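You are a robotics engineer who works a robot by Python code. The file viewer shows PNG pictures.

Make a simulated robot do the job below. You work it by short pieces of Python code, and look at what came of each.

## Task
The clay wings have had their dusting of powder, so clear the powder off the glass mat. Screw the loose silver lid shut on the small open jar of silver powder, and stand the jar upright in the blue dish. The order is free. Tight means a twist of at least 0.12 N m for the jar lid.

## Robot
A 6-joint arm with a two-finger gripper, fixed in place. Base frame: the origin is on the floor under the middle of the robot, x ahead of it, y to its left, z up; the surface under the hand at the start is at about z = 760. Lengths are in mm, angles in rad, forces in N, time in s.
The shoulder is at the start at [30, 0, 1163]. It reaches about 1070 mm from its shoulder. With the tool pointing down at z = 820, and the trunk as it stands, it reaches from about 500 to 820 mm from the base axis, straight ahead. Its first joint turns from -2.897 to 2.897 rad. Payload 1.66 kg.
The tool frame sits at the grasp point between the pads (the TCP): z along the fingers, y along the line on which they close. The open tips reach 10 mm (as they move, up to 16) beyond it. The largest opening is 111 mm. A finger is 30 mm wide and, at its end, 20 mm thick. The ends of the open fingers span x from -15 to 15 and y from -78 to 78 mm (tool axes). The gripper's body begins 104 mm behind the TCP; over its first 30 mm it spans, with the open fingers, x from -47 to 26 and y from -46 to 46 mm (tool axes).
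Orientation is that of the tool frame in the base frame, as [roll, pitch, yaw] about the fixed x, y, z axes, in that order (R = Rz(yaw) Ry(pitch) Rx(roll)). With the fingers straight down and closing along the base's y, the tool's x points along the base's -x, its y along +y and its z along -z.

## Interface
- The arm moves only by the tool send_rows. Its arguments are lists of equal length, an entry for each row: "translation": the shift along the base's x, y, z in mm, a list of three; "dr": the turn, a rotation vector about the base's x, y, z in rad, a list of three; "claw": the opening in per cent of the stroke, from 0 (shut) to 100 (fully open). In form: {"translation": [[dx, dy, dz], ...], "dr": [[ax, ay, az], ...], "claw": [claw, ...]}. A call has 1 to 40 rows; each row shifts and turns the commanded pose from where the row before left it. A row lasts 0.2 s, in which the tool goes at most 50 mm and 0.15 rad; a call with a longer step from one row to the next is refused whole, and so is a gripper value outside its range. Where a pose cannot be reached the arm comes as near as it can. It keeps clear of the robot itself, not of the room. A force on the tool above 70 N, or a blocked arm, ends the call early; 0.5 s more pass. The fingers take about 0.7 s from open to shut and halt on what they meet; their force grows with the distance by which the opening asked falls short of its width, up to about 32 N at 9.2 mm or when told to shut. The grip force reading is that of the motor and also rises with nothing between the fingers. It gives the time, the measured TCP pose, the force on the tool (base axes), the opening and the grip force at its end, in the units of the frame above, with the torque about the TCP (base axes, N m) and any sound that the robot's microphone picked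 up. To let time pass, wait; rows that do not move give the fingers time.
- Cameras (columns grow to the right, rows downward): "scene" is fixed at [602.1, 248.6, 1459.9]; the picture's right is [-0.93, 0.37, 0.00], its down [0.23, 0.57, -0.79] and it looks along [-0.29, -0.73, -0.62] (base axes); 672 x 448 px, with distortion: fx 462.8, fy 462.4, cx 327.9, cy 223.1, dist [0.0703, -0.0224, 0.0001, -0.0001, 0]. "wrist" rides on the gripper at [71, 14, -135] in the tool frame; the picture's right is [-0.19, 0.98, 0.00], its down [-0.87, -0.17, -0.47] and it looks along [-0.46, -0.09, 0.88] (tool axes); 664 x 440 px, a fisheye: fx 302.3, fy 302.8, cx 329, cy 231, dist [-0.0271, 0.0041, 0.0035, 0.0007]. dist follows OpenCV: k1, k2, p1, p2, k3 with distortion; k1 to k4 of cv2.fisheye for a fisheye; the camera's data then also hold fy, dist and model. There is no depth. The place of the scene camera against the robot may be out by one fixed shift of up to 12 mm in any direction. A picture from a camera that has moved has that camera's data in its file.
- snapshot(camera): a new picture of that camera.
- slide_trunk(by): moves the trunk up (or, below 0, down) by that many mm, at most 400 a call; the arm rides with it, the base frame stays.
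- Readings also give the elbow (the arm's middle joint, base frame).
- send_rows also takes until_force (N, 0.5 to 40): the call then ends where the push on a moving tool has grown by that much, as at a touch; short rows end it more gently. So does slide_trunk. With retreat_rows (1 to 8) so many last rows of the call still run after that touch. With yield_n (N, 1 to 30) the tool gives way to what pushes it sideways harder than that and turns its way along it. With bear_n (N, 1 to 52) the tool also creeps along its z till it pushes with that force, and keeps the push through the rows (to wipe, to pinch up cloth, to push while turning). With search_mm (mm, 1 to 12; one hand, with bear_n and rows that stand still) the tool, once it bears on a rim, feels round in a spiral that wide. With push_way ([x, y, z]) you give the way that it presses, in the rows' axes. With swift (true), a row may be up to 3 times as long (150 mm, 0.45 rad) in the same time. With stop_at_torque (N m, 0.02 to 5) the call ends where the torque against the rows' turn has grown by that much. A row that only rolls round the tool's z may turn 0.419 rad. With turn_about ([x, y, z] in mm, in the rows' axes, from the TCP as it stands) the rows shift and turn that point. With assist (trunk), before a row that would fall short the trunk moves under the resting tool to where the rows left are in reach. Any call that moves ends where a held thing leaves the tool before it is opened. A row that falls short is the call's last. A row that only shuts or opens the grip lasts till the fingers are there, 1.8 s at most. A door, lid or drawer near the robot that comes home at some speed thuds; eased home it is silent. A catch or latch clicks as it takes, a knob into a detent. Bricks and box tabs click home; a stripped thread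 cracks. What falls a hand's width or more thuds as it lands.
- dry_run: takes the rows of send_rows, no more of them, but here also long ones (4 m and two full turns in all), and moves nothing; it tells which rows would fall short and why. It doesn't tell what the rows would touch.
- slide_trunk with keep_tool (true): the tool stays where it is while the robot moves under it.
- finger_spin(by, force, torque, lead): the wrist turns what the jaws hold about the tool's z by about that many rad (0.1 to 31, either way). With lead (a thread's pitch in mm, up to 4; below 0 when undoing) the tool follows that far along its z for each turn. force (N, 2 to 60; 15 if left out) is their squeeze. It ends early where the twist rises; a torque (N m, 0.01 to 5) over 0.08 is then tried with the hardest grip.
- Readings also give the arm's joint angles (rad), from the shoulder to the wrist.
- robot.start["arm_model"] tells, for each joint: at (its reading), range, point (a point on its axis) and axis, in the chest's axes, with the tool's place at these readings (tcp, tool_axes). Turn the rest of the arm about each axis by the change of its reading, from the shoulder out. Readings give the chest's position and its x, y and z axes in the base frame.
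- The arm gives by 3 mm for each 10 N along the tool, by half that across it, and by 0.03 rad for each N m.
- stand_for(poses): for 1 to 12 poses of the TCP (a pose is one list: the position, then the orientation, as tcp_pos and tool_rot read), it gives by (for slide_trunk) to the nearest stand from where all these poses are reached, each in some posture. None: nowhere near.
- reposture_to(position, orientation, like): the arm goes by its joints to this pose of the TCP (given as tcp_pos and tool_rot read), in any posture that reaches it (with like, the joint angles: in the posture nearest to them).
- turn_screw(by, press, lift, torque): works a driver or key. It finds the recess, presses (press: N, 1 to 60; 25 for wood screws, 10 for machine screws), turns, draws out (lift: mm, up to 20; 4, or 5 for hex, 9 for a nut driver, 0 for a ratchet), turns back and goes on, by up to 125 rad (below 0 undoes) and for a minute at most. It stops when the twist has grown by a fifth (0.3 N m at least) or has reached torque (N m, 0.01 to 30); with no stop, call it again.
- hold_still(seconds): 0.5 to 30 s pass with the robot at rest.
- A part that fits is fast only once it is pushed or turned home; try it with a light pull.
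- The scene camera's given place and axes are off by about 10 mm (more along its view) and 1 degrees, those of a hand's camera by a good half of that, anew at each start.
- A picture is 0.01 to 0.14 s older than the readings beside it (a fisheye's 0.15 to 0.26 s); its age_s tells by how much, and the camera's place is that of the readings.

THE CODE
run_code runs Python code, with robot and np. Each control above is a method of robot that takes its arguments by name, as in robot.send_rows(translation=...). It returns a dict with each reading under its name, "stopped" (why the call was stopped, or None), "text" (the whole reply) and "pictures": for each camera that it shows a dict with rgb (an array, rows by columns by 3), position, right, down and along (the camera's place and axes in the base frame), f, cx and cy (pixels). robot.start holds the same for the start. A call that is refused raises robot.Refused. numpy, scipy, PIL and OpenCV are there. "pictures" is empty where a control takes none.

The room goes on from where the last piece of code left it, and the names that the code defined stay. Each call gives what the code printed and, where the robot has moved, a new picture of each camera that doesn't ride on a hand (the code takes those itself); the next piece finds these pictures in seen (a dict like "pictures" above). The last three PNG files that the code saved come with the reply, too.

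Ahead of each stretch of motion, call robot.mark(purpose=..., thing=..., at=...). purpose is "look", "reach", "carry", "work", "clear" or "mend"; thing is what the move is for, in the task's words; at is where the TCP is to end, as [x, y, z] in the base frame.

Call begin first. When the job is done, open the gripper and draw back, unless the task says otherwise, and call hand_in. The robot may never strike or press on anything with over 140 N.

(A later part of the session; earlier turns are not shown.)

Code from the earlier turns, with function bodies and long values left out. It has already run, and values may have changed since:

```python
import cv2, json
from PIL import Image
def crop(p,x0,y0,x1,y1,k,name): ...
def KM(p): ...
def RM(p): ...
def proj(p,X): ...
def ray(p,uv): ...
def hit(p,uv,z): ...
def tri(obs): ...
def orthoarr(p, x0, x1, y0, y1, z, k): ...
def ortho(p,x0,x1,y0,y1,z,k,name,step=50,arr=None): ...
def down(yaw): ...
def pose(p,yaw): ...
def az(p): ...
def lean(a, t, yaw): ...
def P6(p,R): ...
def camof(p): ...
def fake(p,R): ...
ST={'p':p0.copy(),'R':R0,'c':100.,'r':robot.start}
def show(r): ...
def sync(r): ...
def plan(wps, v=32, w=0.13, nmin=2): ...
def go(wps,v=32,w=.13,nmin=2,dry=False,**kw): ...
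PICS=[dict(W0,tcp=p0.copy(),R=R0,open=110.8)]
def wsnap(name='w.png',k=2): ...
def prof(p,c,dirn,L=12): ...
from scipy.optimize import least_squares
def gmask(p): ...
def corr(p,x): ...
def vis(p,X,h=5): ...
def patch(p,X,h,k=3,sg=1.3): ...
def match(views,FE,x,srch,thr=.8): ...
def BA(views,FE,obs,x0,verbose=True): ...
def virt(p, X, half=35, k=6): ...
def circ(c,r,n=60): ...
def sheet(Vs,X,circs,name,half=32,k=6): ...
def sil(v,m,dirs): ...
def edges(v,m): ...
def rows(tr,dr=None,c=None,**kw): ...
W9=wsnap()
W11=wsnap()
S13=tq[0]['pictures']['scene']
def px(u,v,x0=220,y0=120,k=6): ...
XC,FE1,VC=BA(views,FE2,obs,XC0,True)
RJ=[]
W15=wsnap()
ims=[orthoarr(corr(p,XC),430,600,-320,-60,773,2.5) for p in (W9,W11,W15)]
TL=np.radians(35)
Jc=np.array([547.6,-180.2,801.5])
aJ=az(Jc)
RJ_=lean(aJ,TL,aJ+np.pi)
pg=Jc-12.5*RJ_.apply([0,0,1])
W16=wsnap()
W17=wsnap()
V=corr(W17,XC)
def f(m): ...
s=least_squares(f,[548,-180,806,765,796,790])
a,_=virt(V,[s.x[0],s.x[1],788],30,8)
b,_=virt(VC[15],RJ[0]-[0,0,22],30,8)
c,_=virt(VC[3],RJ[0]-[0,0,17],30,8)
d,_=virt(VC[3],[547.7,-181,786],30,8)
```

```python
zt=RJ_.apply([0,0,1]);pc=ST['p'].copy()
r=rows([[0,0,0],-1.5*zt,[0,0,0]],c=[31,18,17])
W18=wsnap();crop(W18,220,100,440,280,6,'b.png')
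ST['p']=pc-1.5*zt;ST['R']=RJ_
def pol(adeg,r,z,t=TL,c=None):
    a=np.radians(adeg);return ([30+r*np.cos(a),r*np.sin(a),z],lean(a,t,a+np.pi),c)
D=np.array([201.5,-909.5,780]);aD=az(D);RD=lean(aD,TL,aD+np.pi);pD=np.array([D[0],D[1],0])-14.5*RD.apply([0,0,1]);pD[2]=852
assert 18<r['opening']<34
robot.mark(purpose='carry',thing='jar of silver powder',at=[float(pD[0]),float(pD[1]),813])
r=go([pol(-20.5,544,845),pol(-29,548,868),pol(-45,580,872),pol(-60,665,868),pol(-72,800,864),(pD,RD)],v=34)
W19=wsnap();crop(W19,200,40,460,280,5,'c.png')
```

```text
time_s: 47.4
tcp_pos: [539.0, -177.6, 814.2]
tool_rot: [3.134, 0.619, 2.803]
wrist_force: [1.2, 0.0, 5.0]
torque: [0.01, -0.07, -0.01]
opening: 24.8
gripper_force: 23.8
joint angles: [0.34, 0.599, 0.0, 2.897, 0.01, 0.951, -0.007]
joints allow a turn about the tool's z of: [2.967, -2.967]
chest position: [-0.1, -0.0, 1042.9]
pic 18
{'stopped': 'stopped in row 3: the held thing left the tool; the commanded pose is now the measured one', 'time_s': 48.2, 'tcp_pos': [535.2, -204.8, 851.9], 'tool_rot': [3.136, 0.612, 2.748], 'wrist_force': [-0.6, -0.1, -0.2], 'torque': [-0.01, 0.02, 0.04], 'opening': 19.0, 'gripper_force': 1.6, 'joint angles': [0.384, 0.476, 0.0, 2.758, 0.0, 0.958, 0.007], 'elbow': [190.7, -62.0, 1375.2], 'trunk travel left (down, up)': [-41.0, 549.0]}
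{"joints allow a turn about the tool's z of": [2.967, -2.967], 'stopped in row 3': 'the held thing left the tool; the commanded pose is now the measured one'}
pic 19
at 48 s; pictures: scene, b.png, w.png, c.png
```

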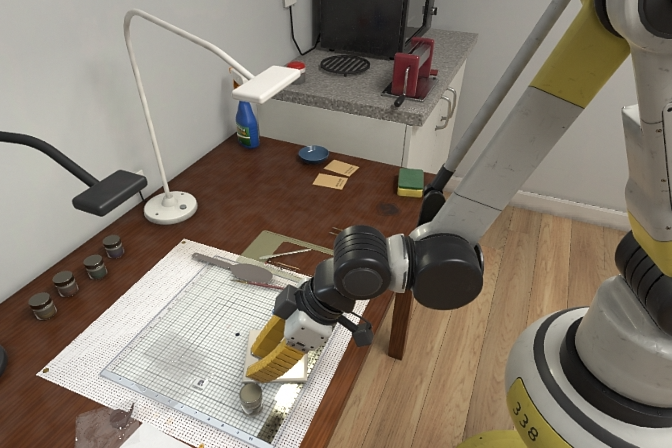

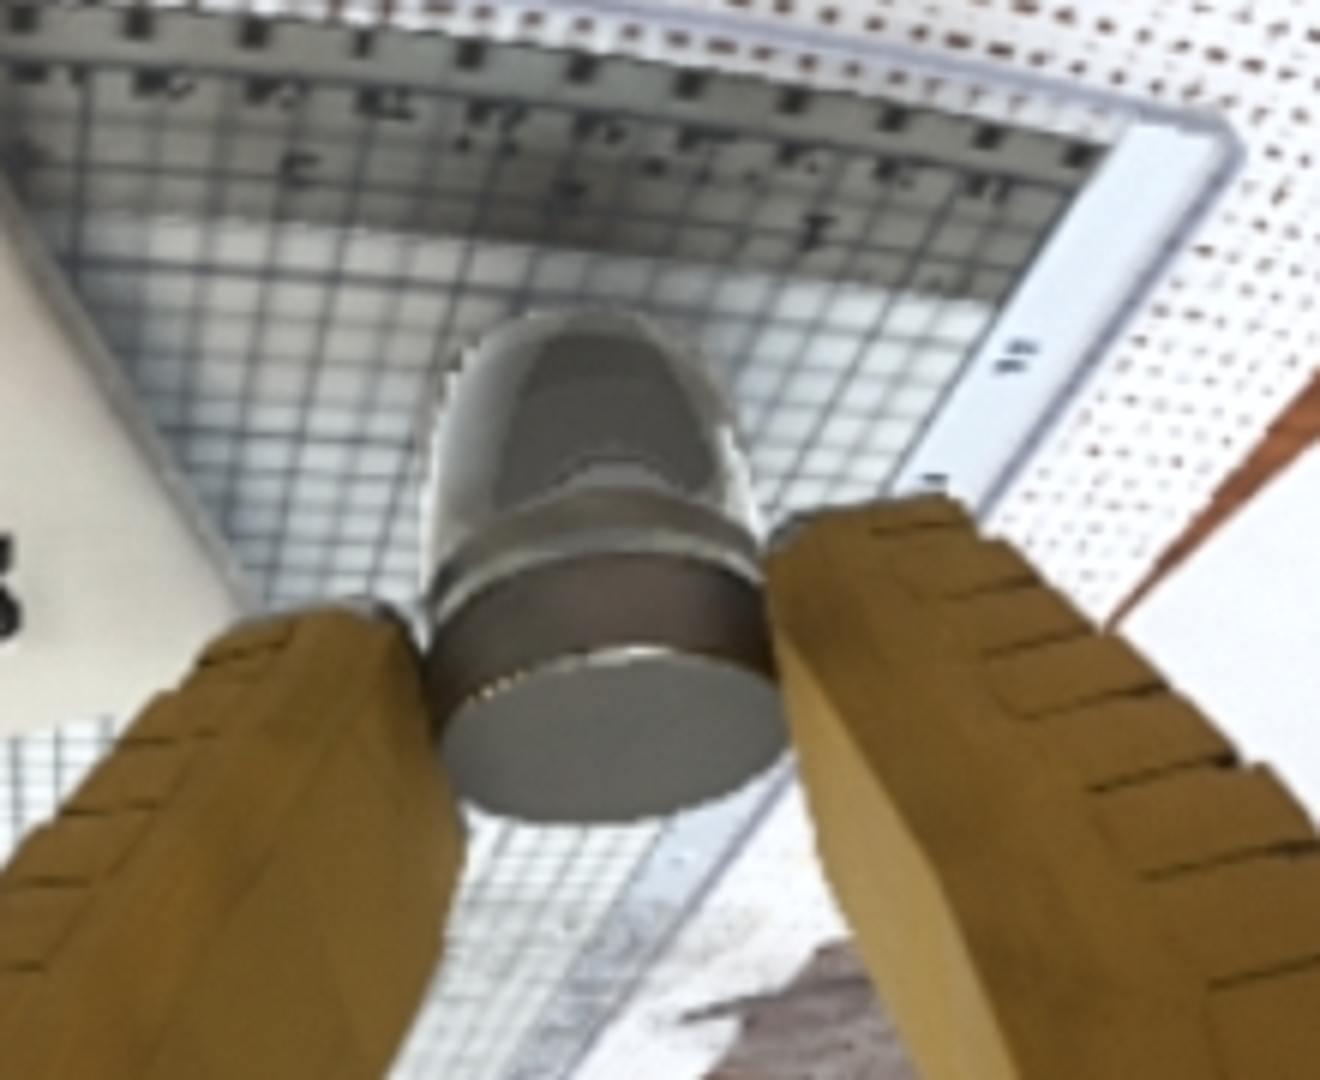

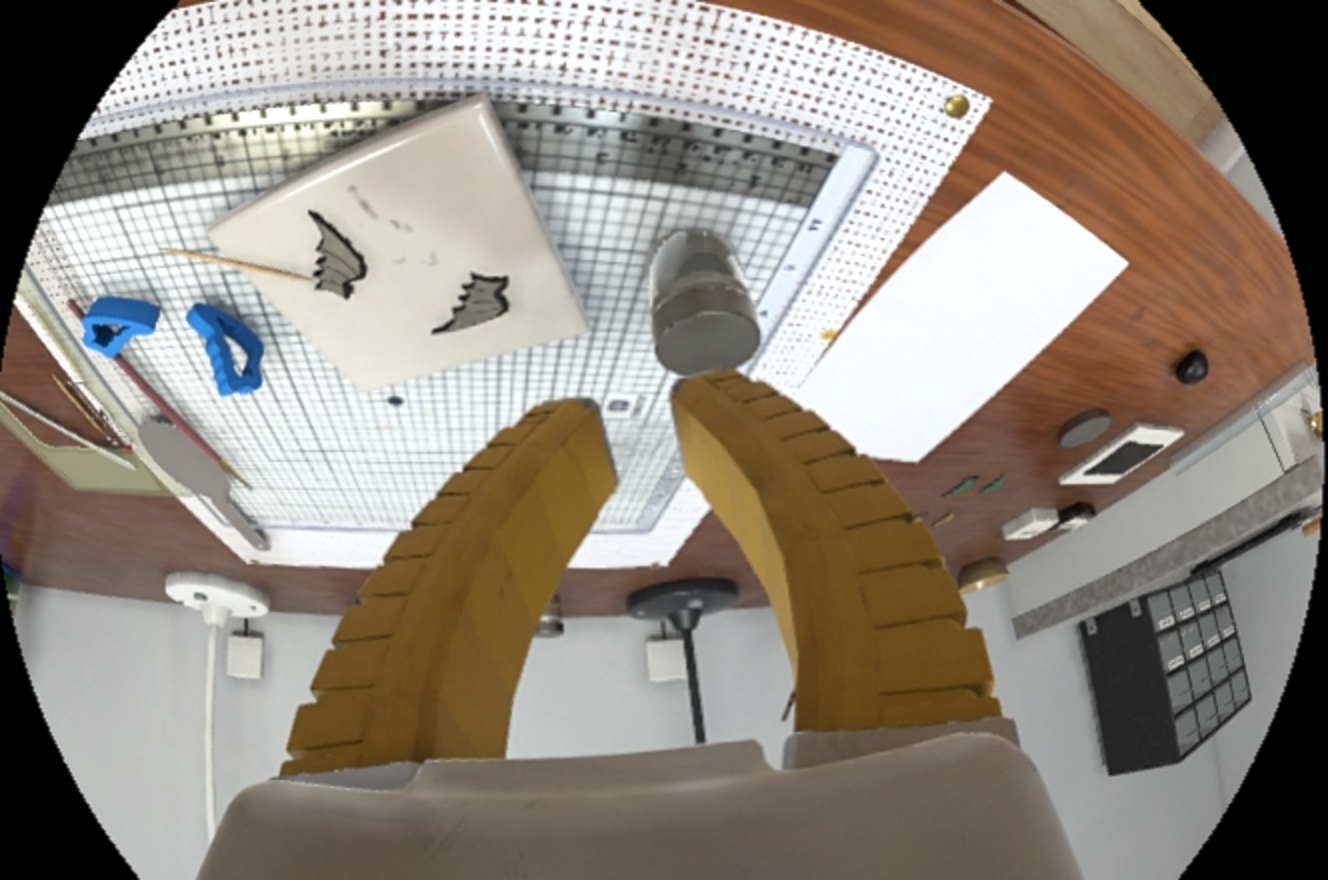

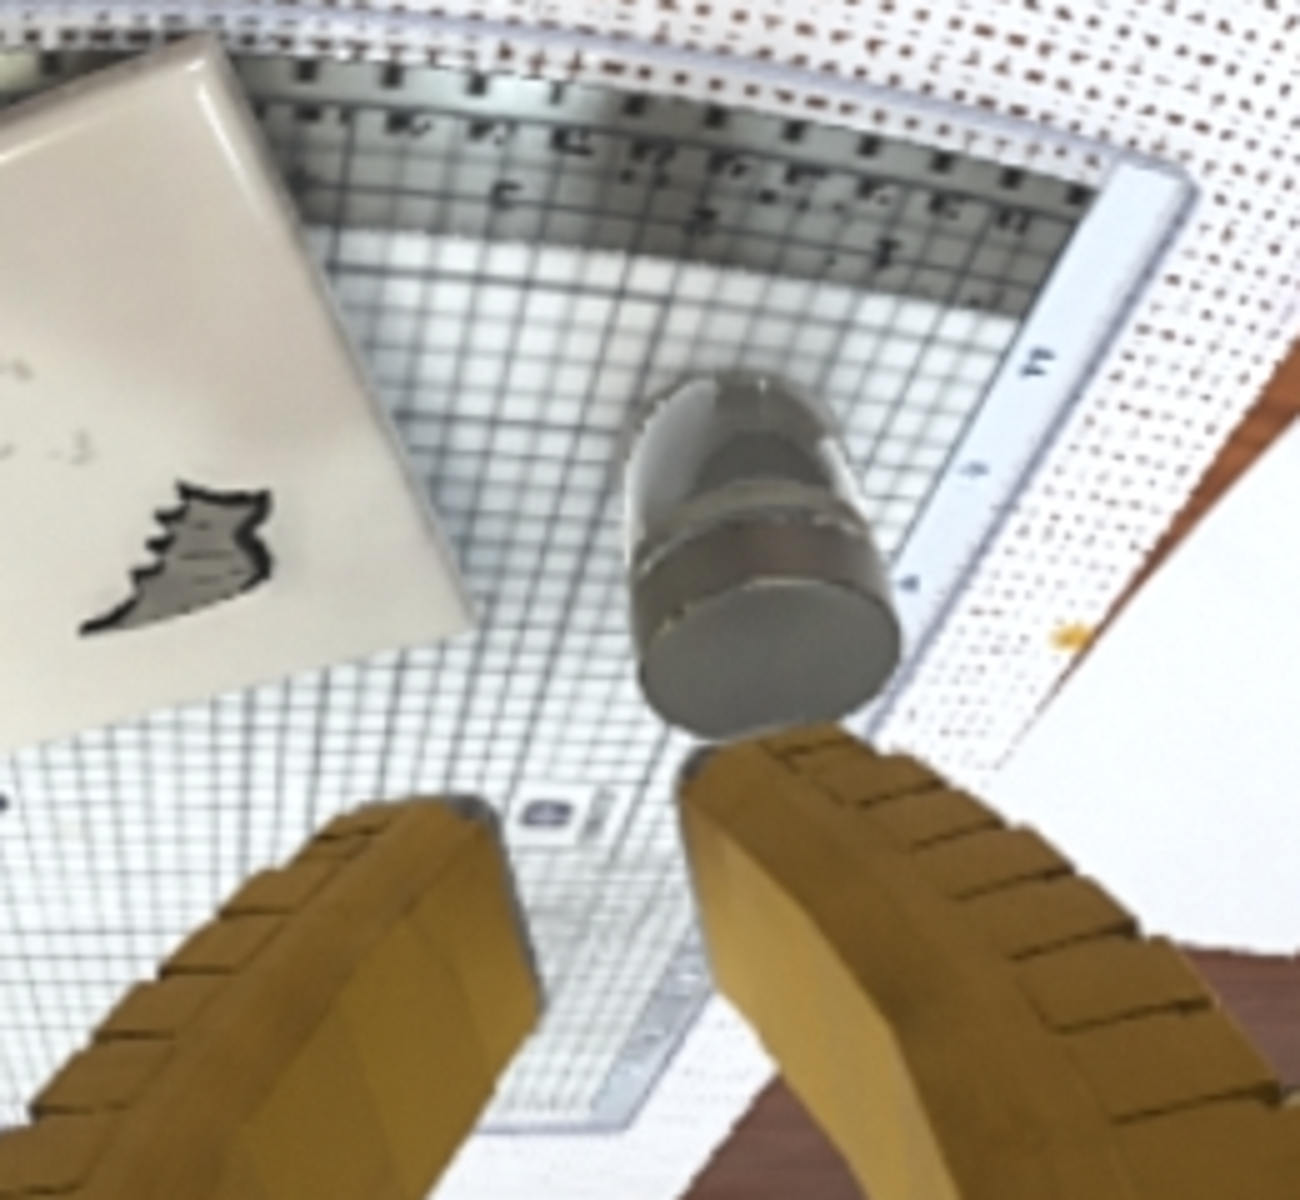

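```python
S19=robot.snapshot(camera='scene')['pictures']['scene'];W20=wsnap();crop(W20,200,40,460,280,5,'c.png')
im=np.hstack([np.asarray(S13['rgb'])[375:425,230:280],np.asarray(S19['rgb'])[375:425,230:280]]);crop(im,0,0,100,50,12,'a.png')
V=corr(W19,XC)
def f(m):
    a=proj(V,circ([m[0],m[1],807.5],16.75,200))*5-[200*5-2.5,40*5-2.5]
    return [a[:,0].min()-638,a[:,0].max()-902,a[:,1].min()-577,a[:,1].max()-741]
s=least_squares(f,[548,-180]);print(s.x,s.fun)
print(np.abs(np.asarray(W20['rgb']).astype(float)-np.asarray(W19['rgb'])).mean())
```

```text
pic 20
[ 561.3309935 -189.8157851] [ 1.24402772 -1.31843105 -0.30931071  0.06467597]
13.554990416210297
at 48 s; pictures: w.png, c.png, a.png
```

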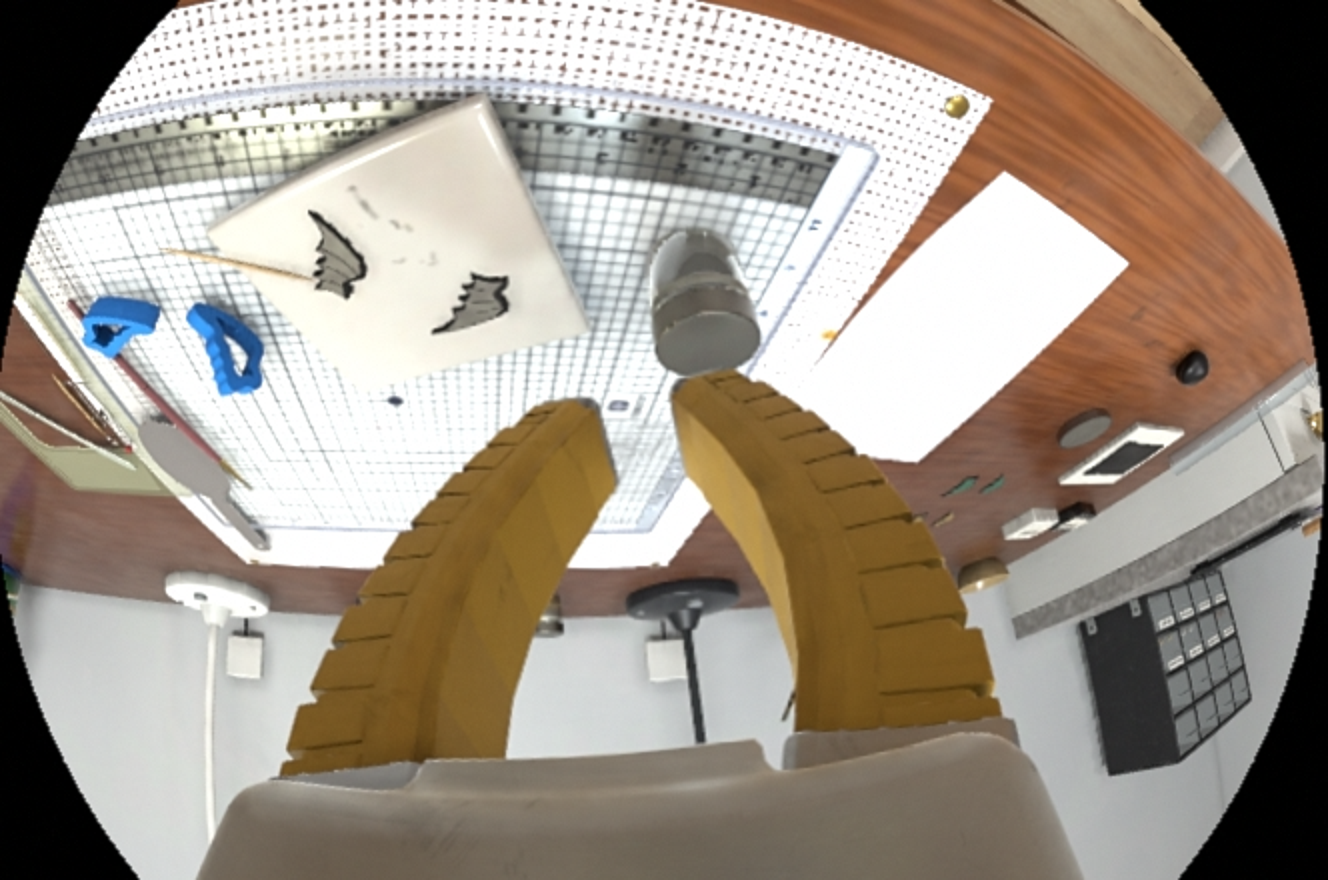

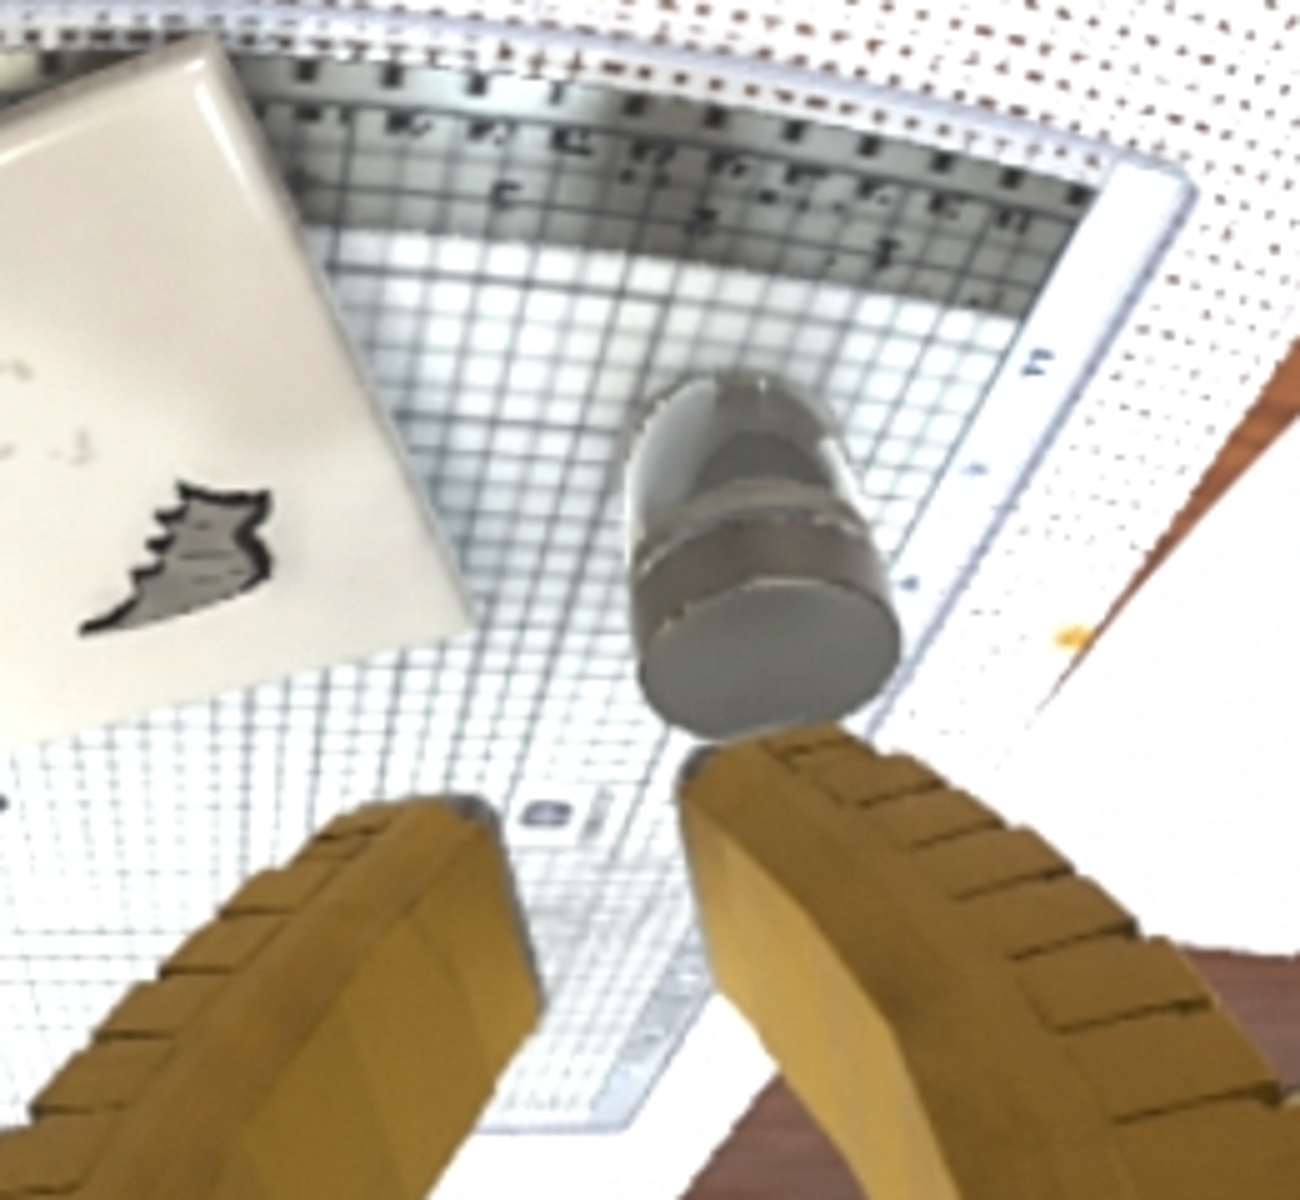

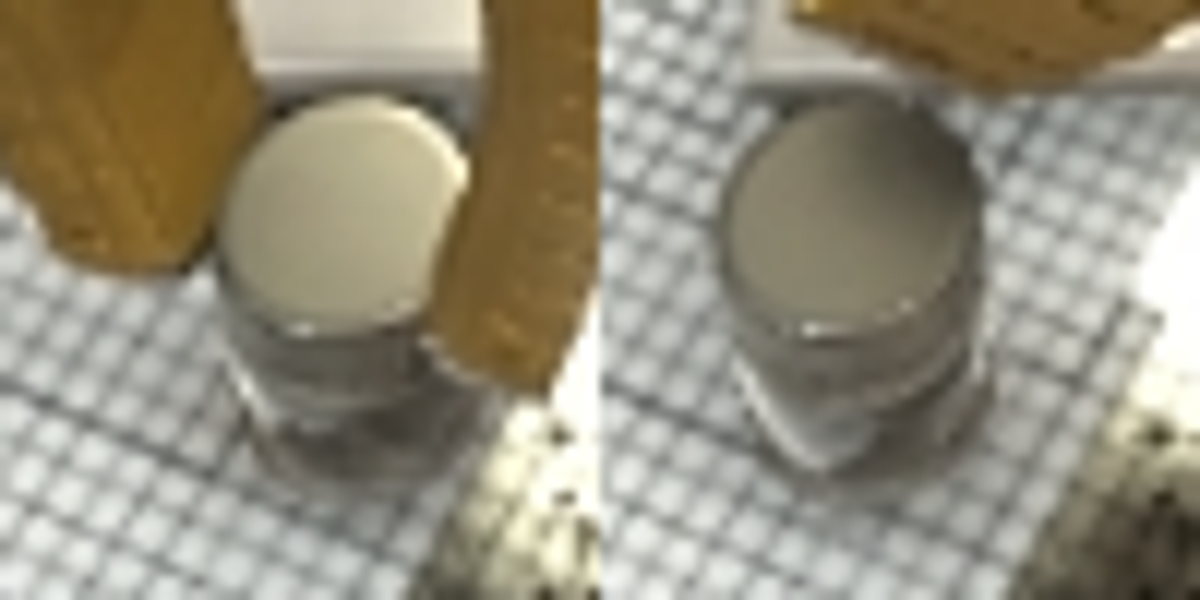

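```python
dl=hit(VC[0],[px(252,215,230,375,12)],807)[0]-hit(VC[0],[px(348,216,230,375,12)],807)[0];print(dl)
J2=np.array([547.8,-180.4,803])+dl;aJ=az(J2);RJ_=lean(aJ,TL,aJ+np.pi);zt=RJ_.apply([0,0,1]);print(J2)
robot.mark(purpose='mend',thing='jar of silver powder',at=J2.tolist())
r=rows([[0,2,0],[0,5,0]],c=[40,55])
r=go([(J2-42*zt,RJ_,55),(J2,RJ_,52)],v=11)
W21=wsnap();crop(W21,220,100,440,290,6,'c.png')
V=corr(W21,XC);print(proj(V,[W21['tcp'],W21['tcp']+[0,0,5]])*6-[220*6-3,100*6-3])
```

```text
[11.28205827 -4.55004806  0.        ]
[ 559.08205827 -184.95004806  803.        ]
time_s: 49.2
tcp_pos: [534.8, -196.2, 852.2]
tool_rot: [3.136, 0.613, 2.749]
wrist_force: [0.3, 0.1, 0.2]
torque: [0.01, -0.03, -0.03]
opening: 61.1
gripper_force: 1.2
joint angles: [0.367, 0.471, 0.0, 2.765, -0.012, 0.956, 0.028]
joints allow a turn about the tool's z of: [2.967, -2.967]
chest position: [0.1, -0.1, 1042.9]
{'stopped': None, 'time_s': 51.4, 'tcp_pos': [558.7, -185.8, 801.3], 'tool_rot': [3.14, 0.611, 2.802], 'wrist_force': [-0.4, -0.2, 0.2], 'torque': [0.02, -0.01, -0.01], 'opening': 58.7, 'gripper_force': 1.6, 'joint angles': [0.337, 0.656, 0.0, 2.882, 0.002, 0.96, 0.0], 'elbow': [246.9, -77.7, 1337.8], 'trunk travel left (down, up)': [-41.0, 549.0]}
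{"joints allow a turn about the tool's z of": [2.967, -2.967]}
pic 21
[[594.36471818 756.36852822]
 [599.92381663 807.95146812]]
at 51 s; pictures: scene, w.png, c.png
```

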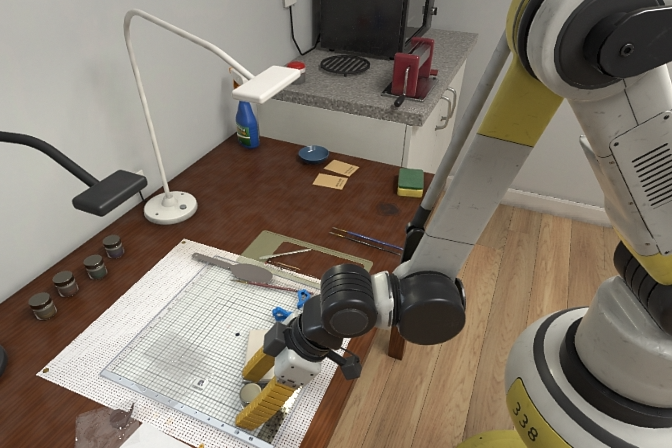

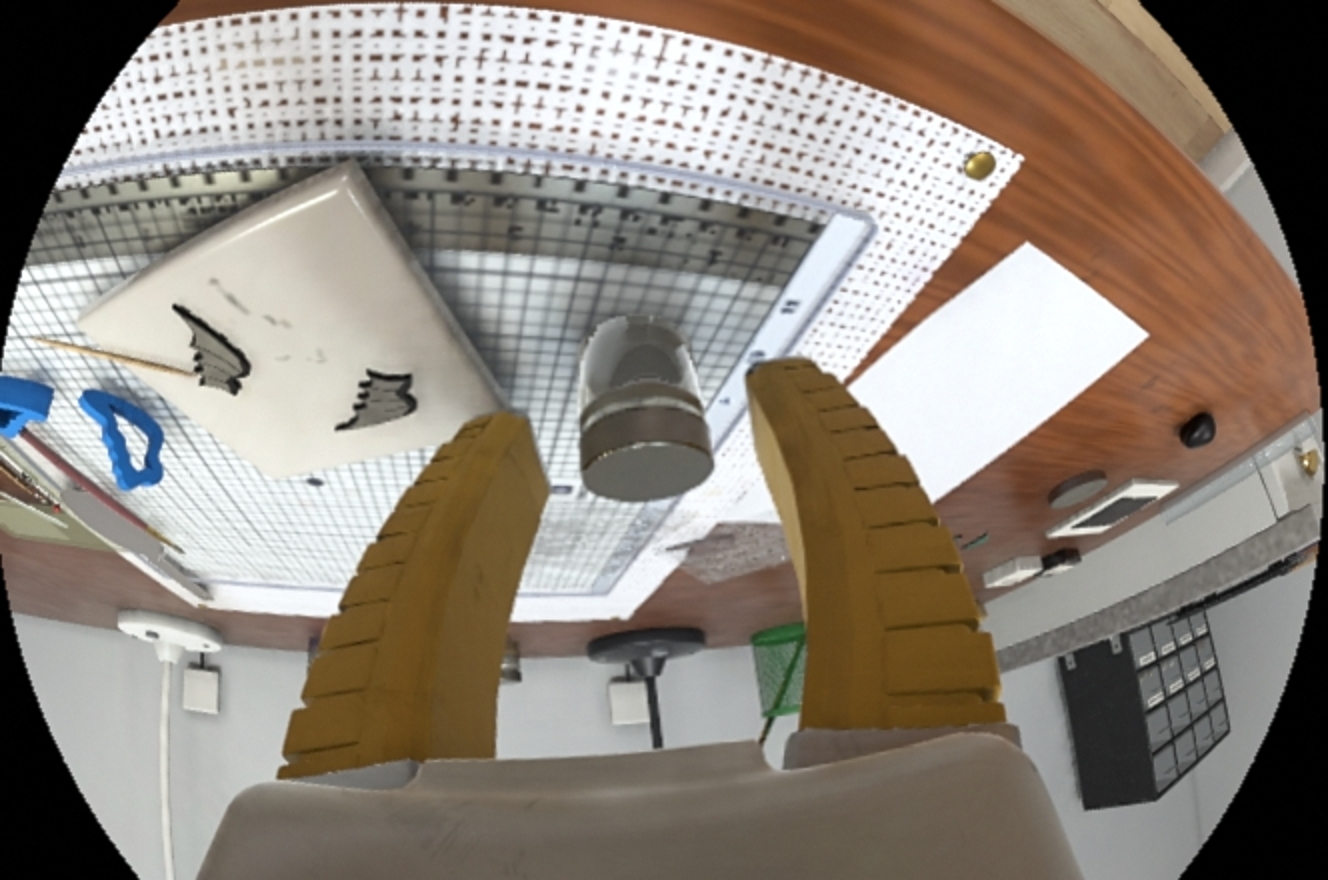

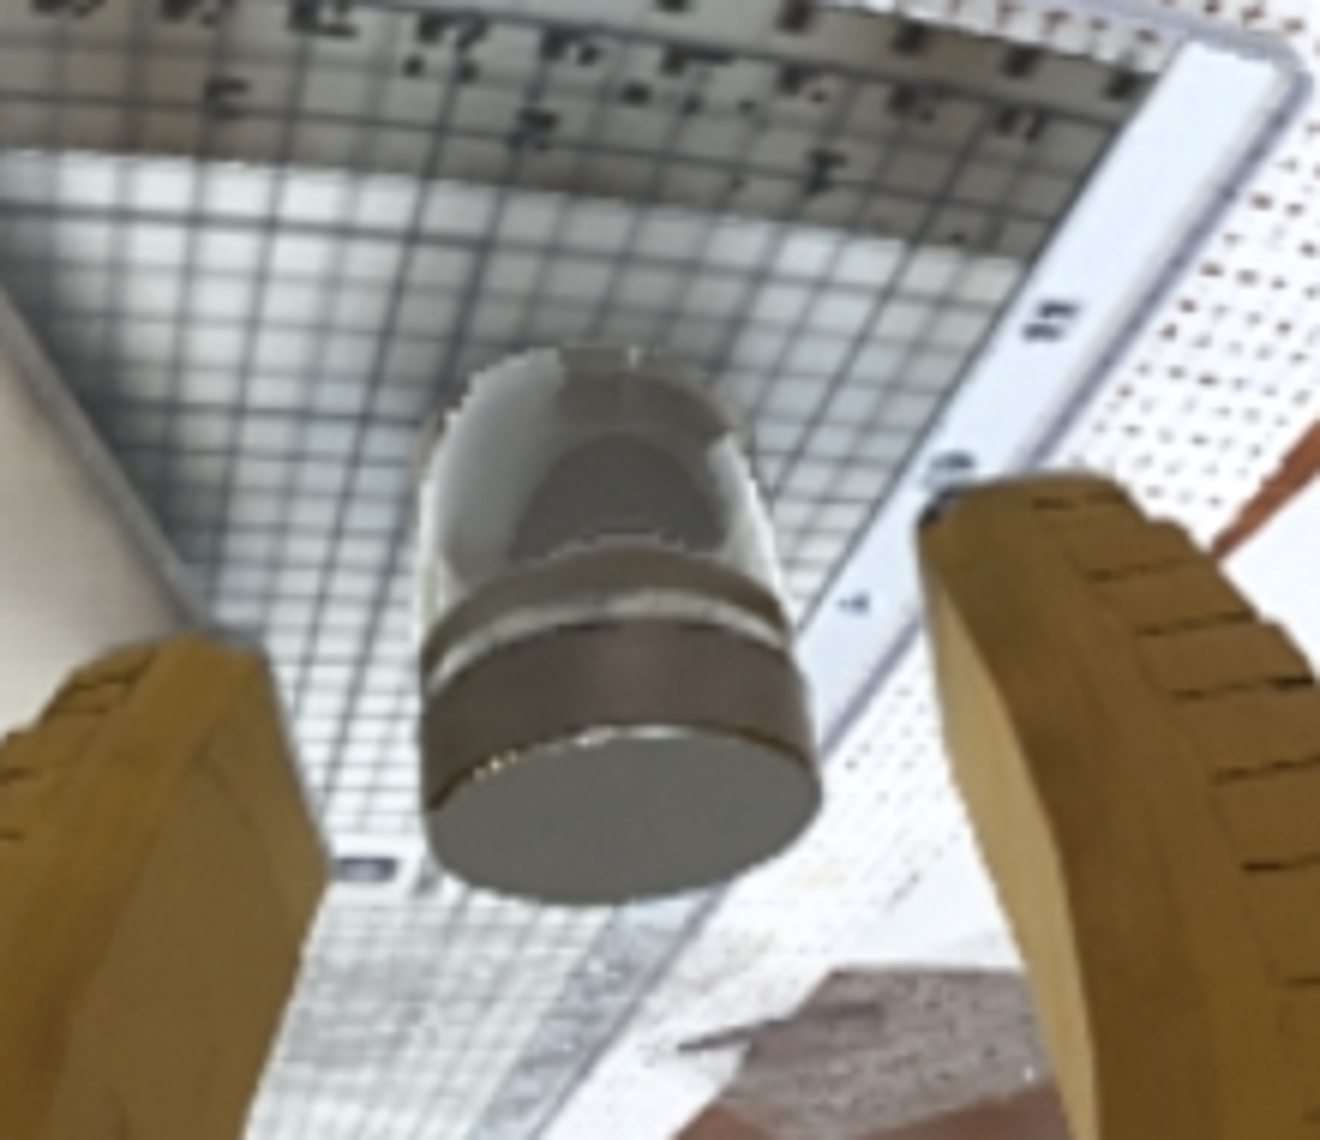

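```python
yt=RJ_.apply([0,1,0]);pc=ST['p'].copy();d1=1.3*yt+[0,0,1.0];d2=np.array([0,0,1.5])
r=rows([d1,d2,[0,0,0]],c=[38,26,0]);ST['p']=pc+d1+d2;ST['R']=RJ_
W22=wsnap();crop(W22,220,100,440,290,6,'c.png')
crop(robot.snapshot(camera='scene')['pictures']['scene'],220,350,310,440,10,'a.png')
```

```text
time_s: 52.5
tcp_pos: [559.2, -183.9, 803.9]
tool_rot: [3.14, 0.611, 2.802]
wrist_force: [0.2, -0.3, -0.1]
torque: [0.0, -0.03, -0.01]
opening: 30.8
gripper_force: 30.3
joint angles: [0.333, 0.648, 0.0, 2.873, -0.002, 0.96, 0.007]
joints allow a turn about the tool's z of: [2.967, -2.967]
chest position: [0.3, -0.1, 1042.9]
pic 22
at 53 s; pictures: scene, w.png, c.png, a.png
```

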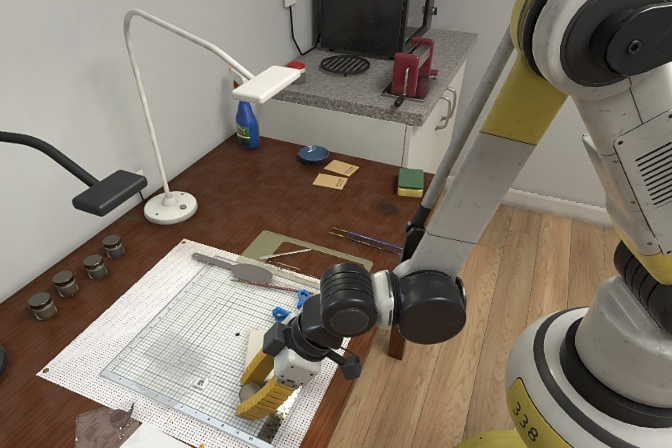

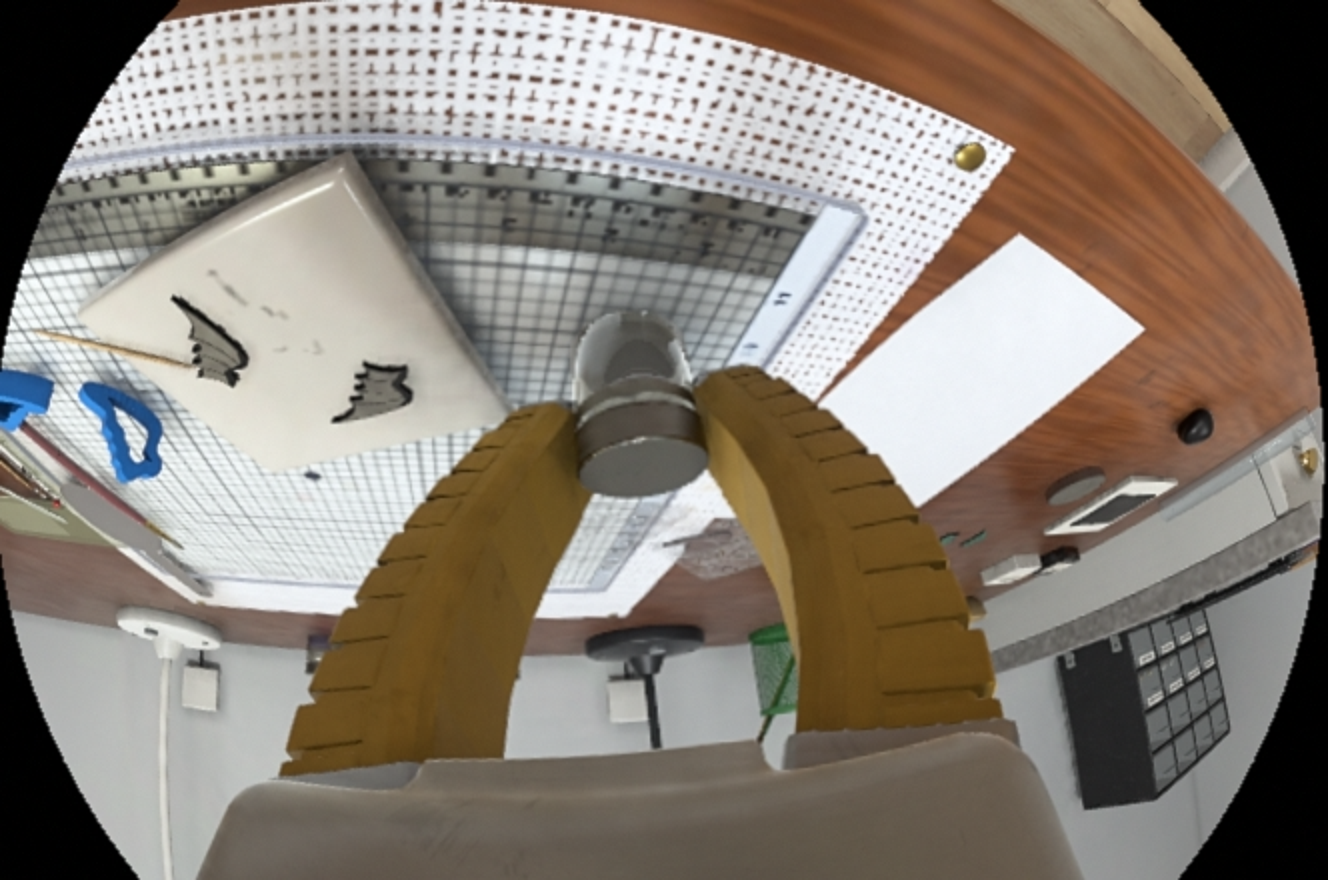

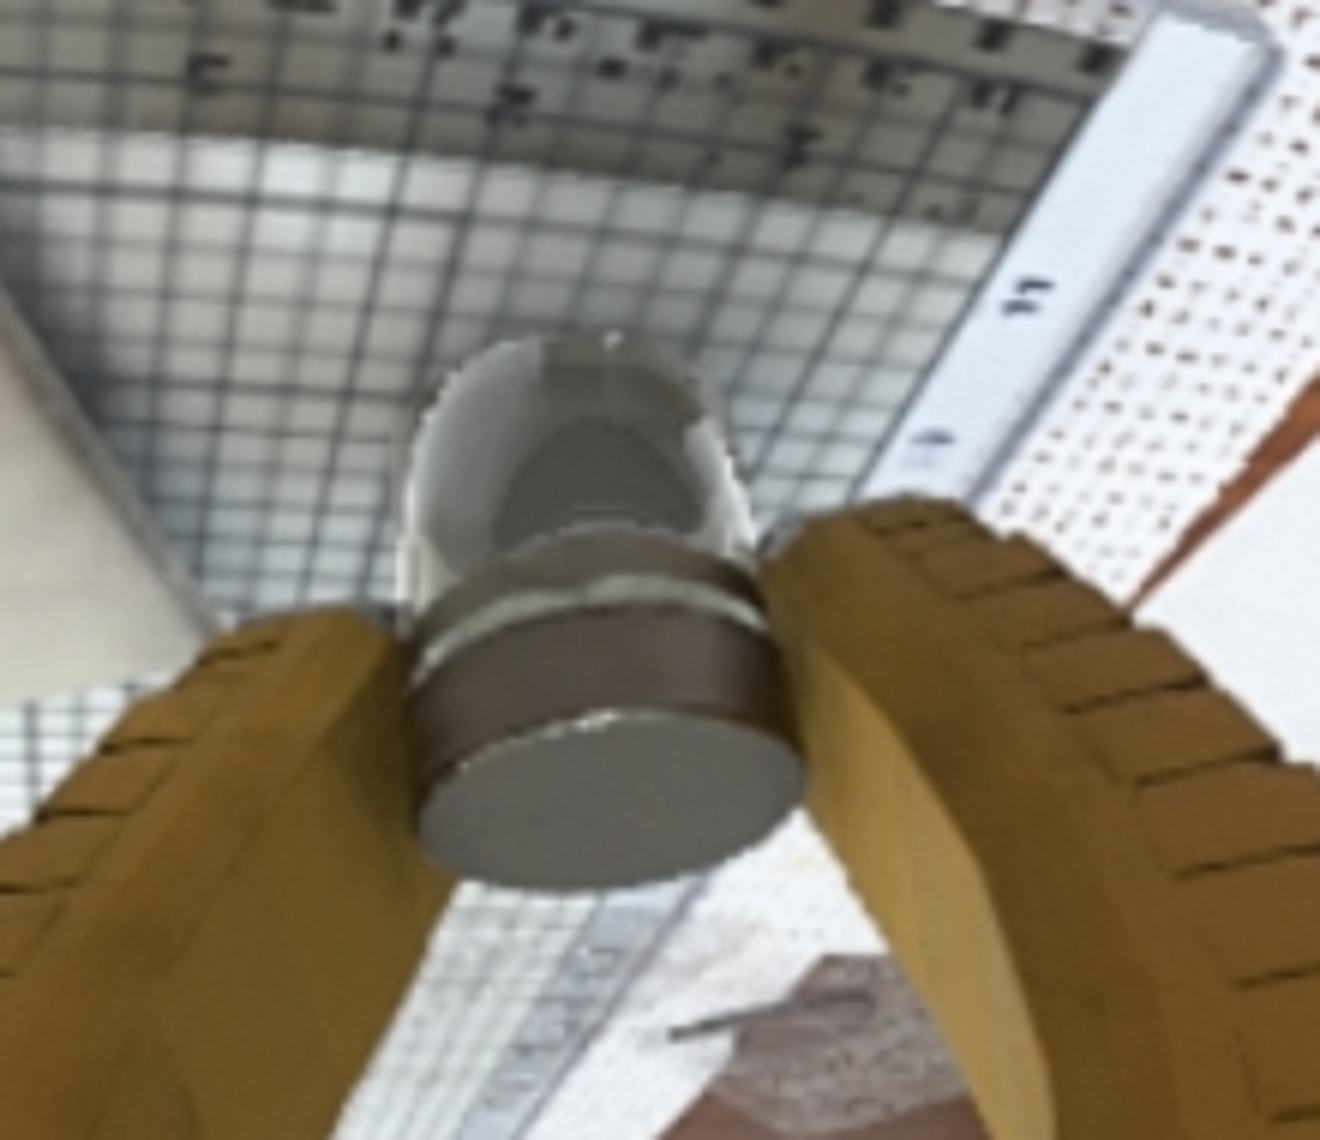

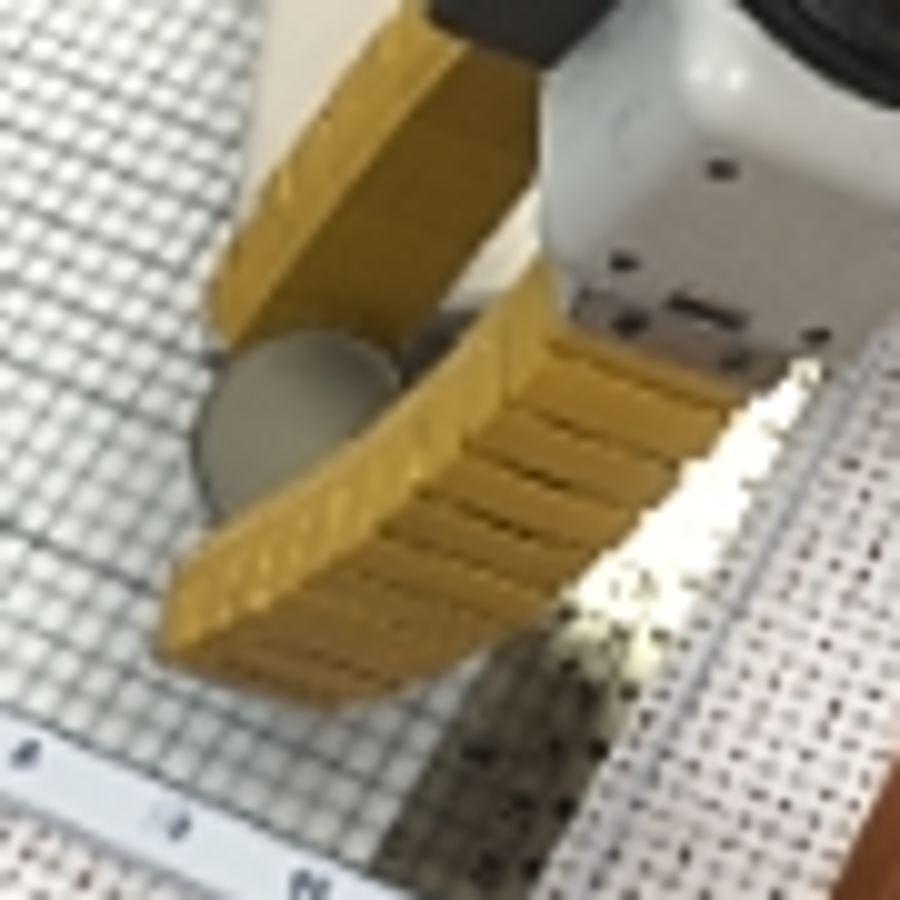

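```python
pD=np.array([D[0],D[1],845])
robot.mark(purpose='carry',thing='jar of silver powder',at=[float(pD[0]),float(pD[1]),803])
r=go([(ST['p']+[0,0,22],RJ_)],v=7)
W23=wsnap();crop(W23,220,100,440,290,6,'c.png')
WP=[pol(-27,565,860),pol(-45,590,866),pol(-60,672,862),pol(-72,808,858),(pD,RD)]
go(WP+[(pD-[0,0,48],RD)],v=34,dry=True)
```

```text
{'stopped': None, 'time_s': 54.1, 'tcp_pos': [559.9, -183.1, 826.7], 'tool_rot': [3.14, 0.609, 2.804], 'wrist_force': [-0.1, -0.5, -1.3], 'torque': [-0.01, -0.01, -0.01], 'opening': 30.8, 'gripper_force': 30.3, 'joint angles': [0.333, 0.572, 0.0, 2.803, -0.002, 0.962, 0.007], 'elbow': [221.6, -65.8, 1356.3], 'trunk travel left (down, up)': [-41.0, 549.0]}
{"joints allow a turn about the tool's z of": [2.967, -2.967]}
pic 23
28 rows; DRY: every row is in reach
at 54 s; pictures: scene, w.png, c.png
```

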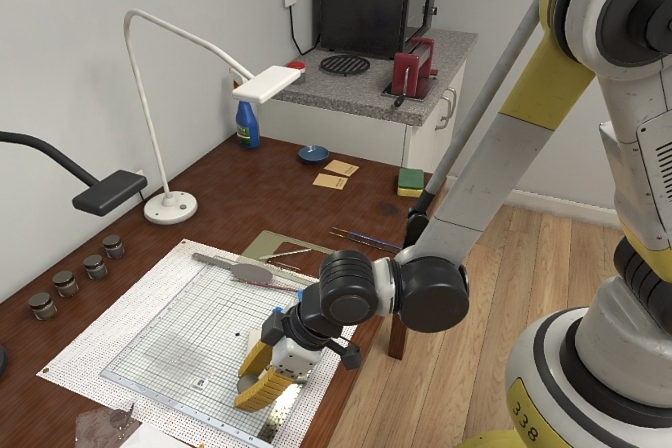

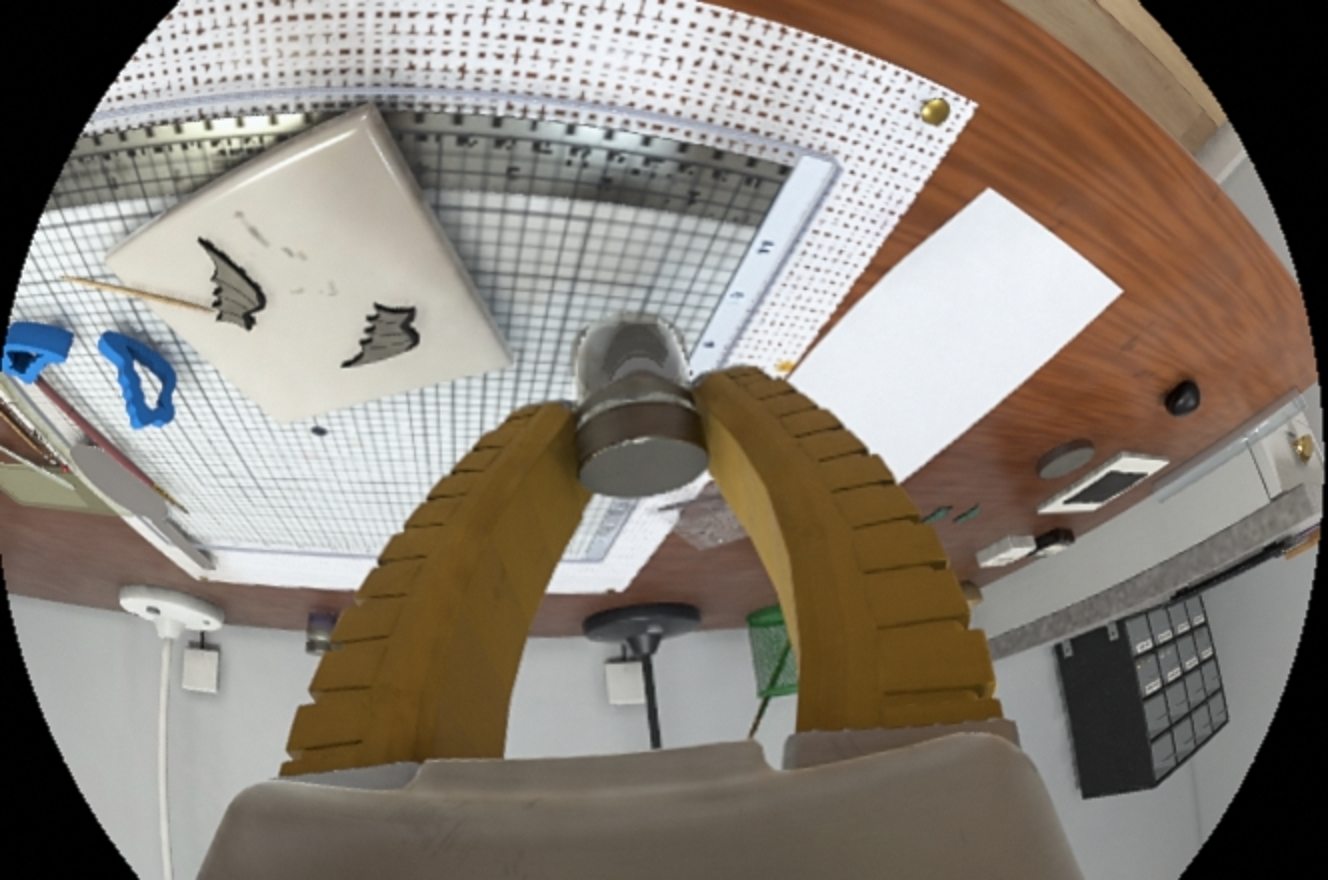

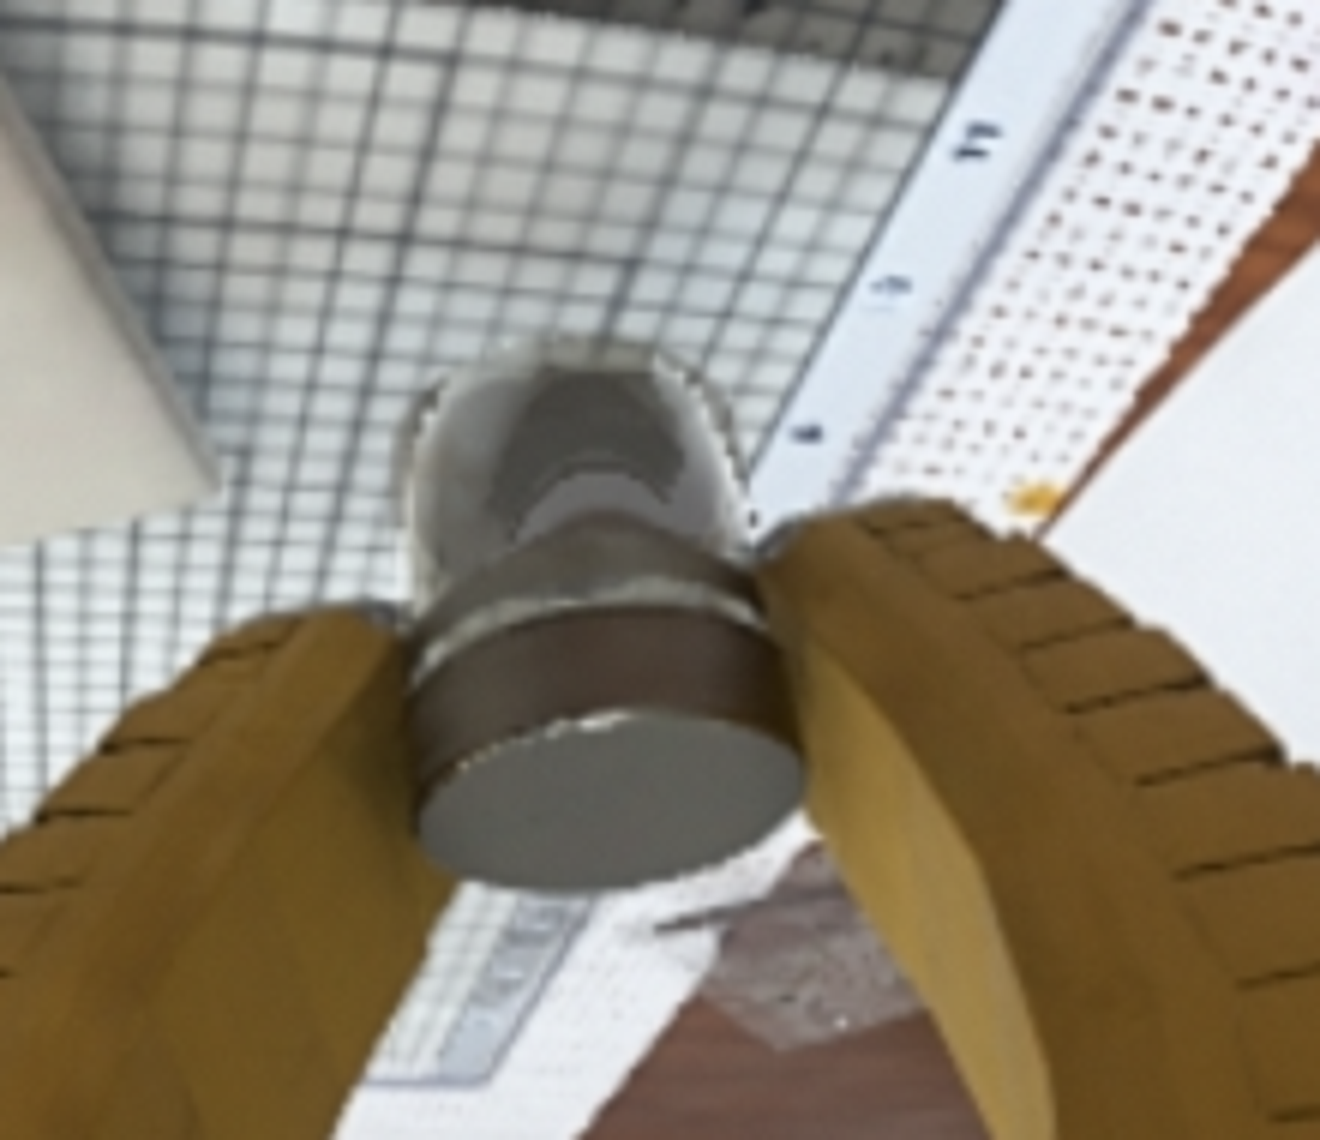

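```python
r=go(WP,v=33)
W24=wsnap();crop(W24,180,30,460,290,4.5,'c.png')
S24=robot.snapshot(camera='scene')['pictures']['scene'];crop(S24,275,100,365,180,11,'a.png')
```

```text
{'stopped': None, 'time_s': 60.1, 'tcp_pos': [202.4, -909.4, 842.7], 'tool_rot': [-3.14, 0.611, 1.763], 'wrist_force': [0.1, 0.1, -0.3], 'torque': [-0.01, 0.01, -0.02], 'opening': 30.8, 'gripper_force': 30.3, 'joint angles': [1.384, 1.253, 0.0, 1.902, 0.002, 0.96, -0.005], 'elbow': [96.8, -348.5, 1159.7], 'trunk travel left (down, up)': [-41.0, 549.0]}
{"joints allow a turn about the tool's z of": [2.967, -2.967]}
pic 24
at 60 s; pictures: scene, w.png, c.png, a.png
```

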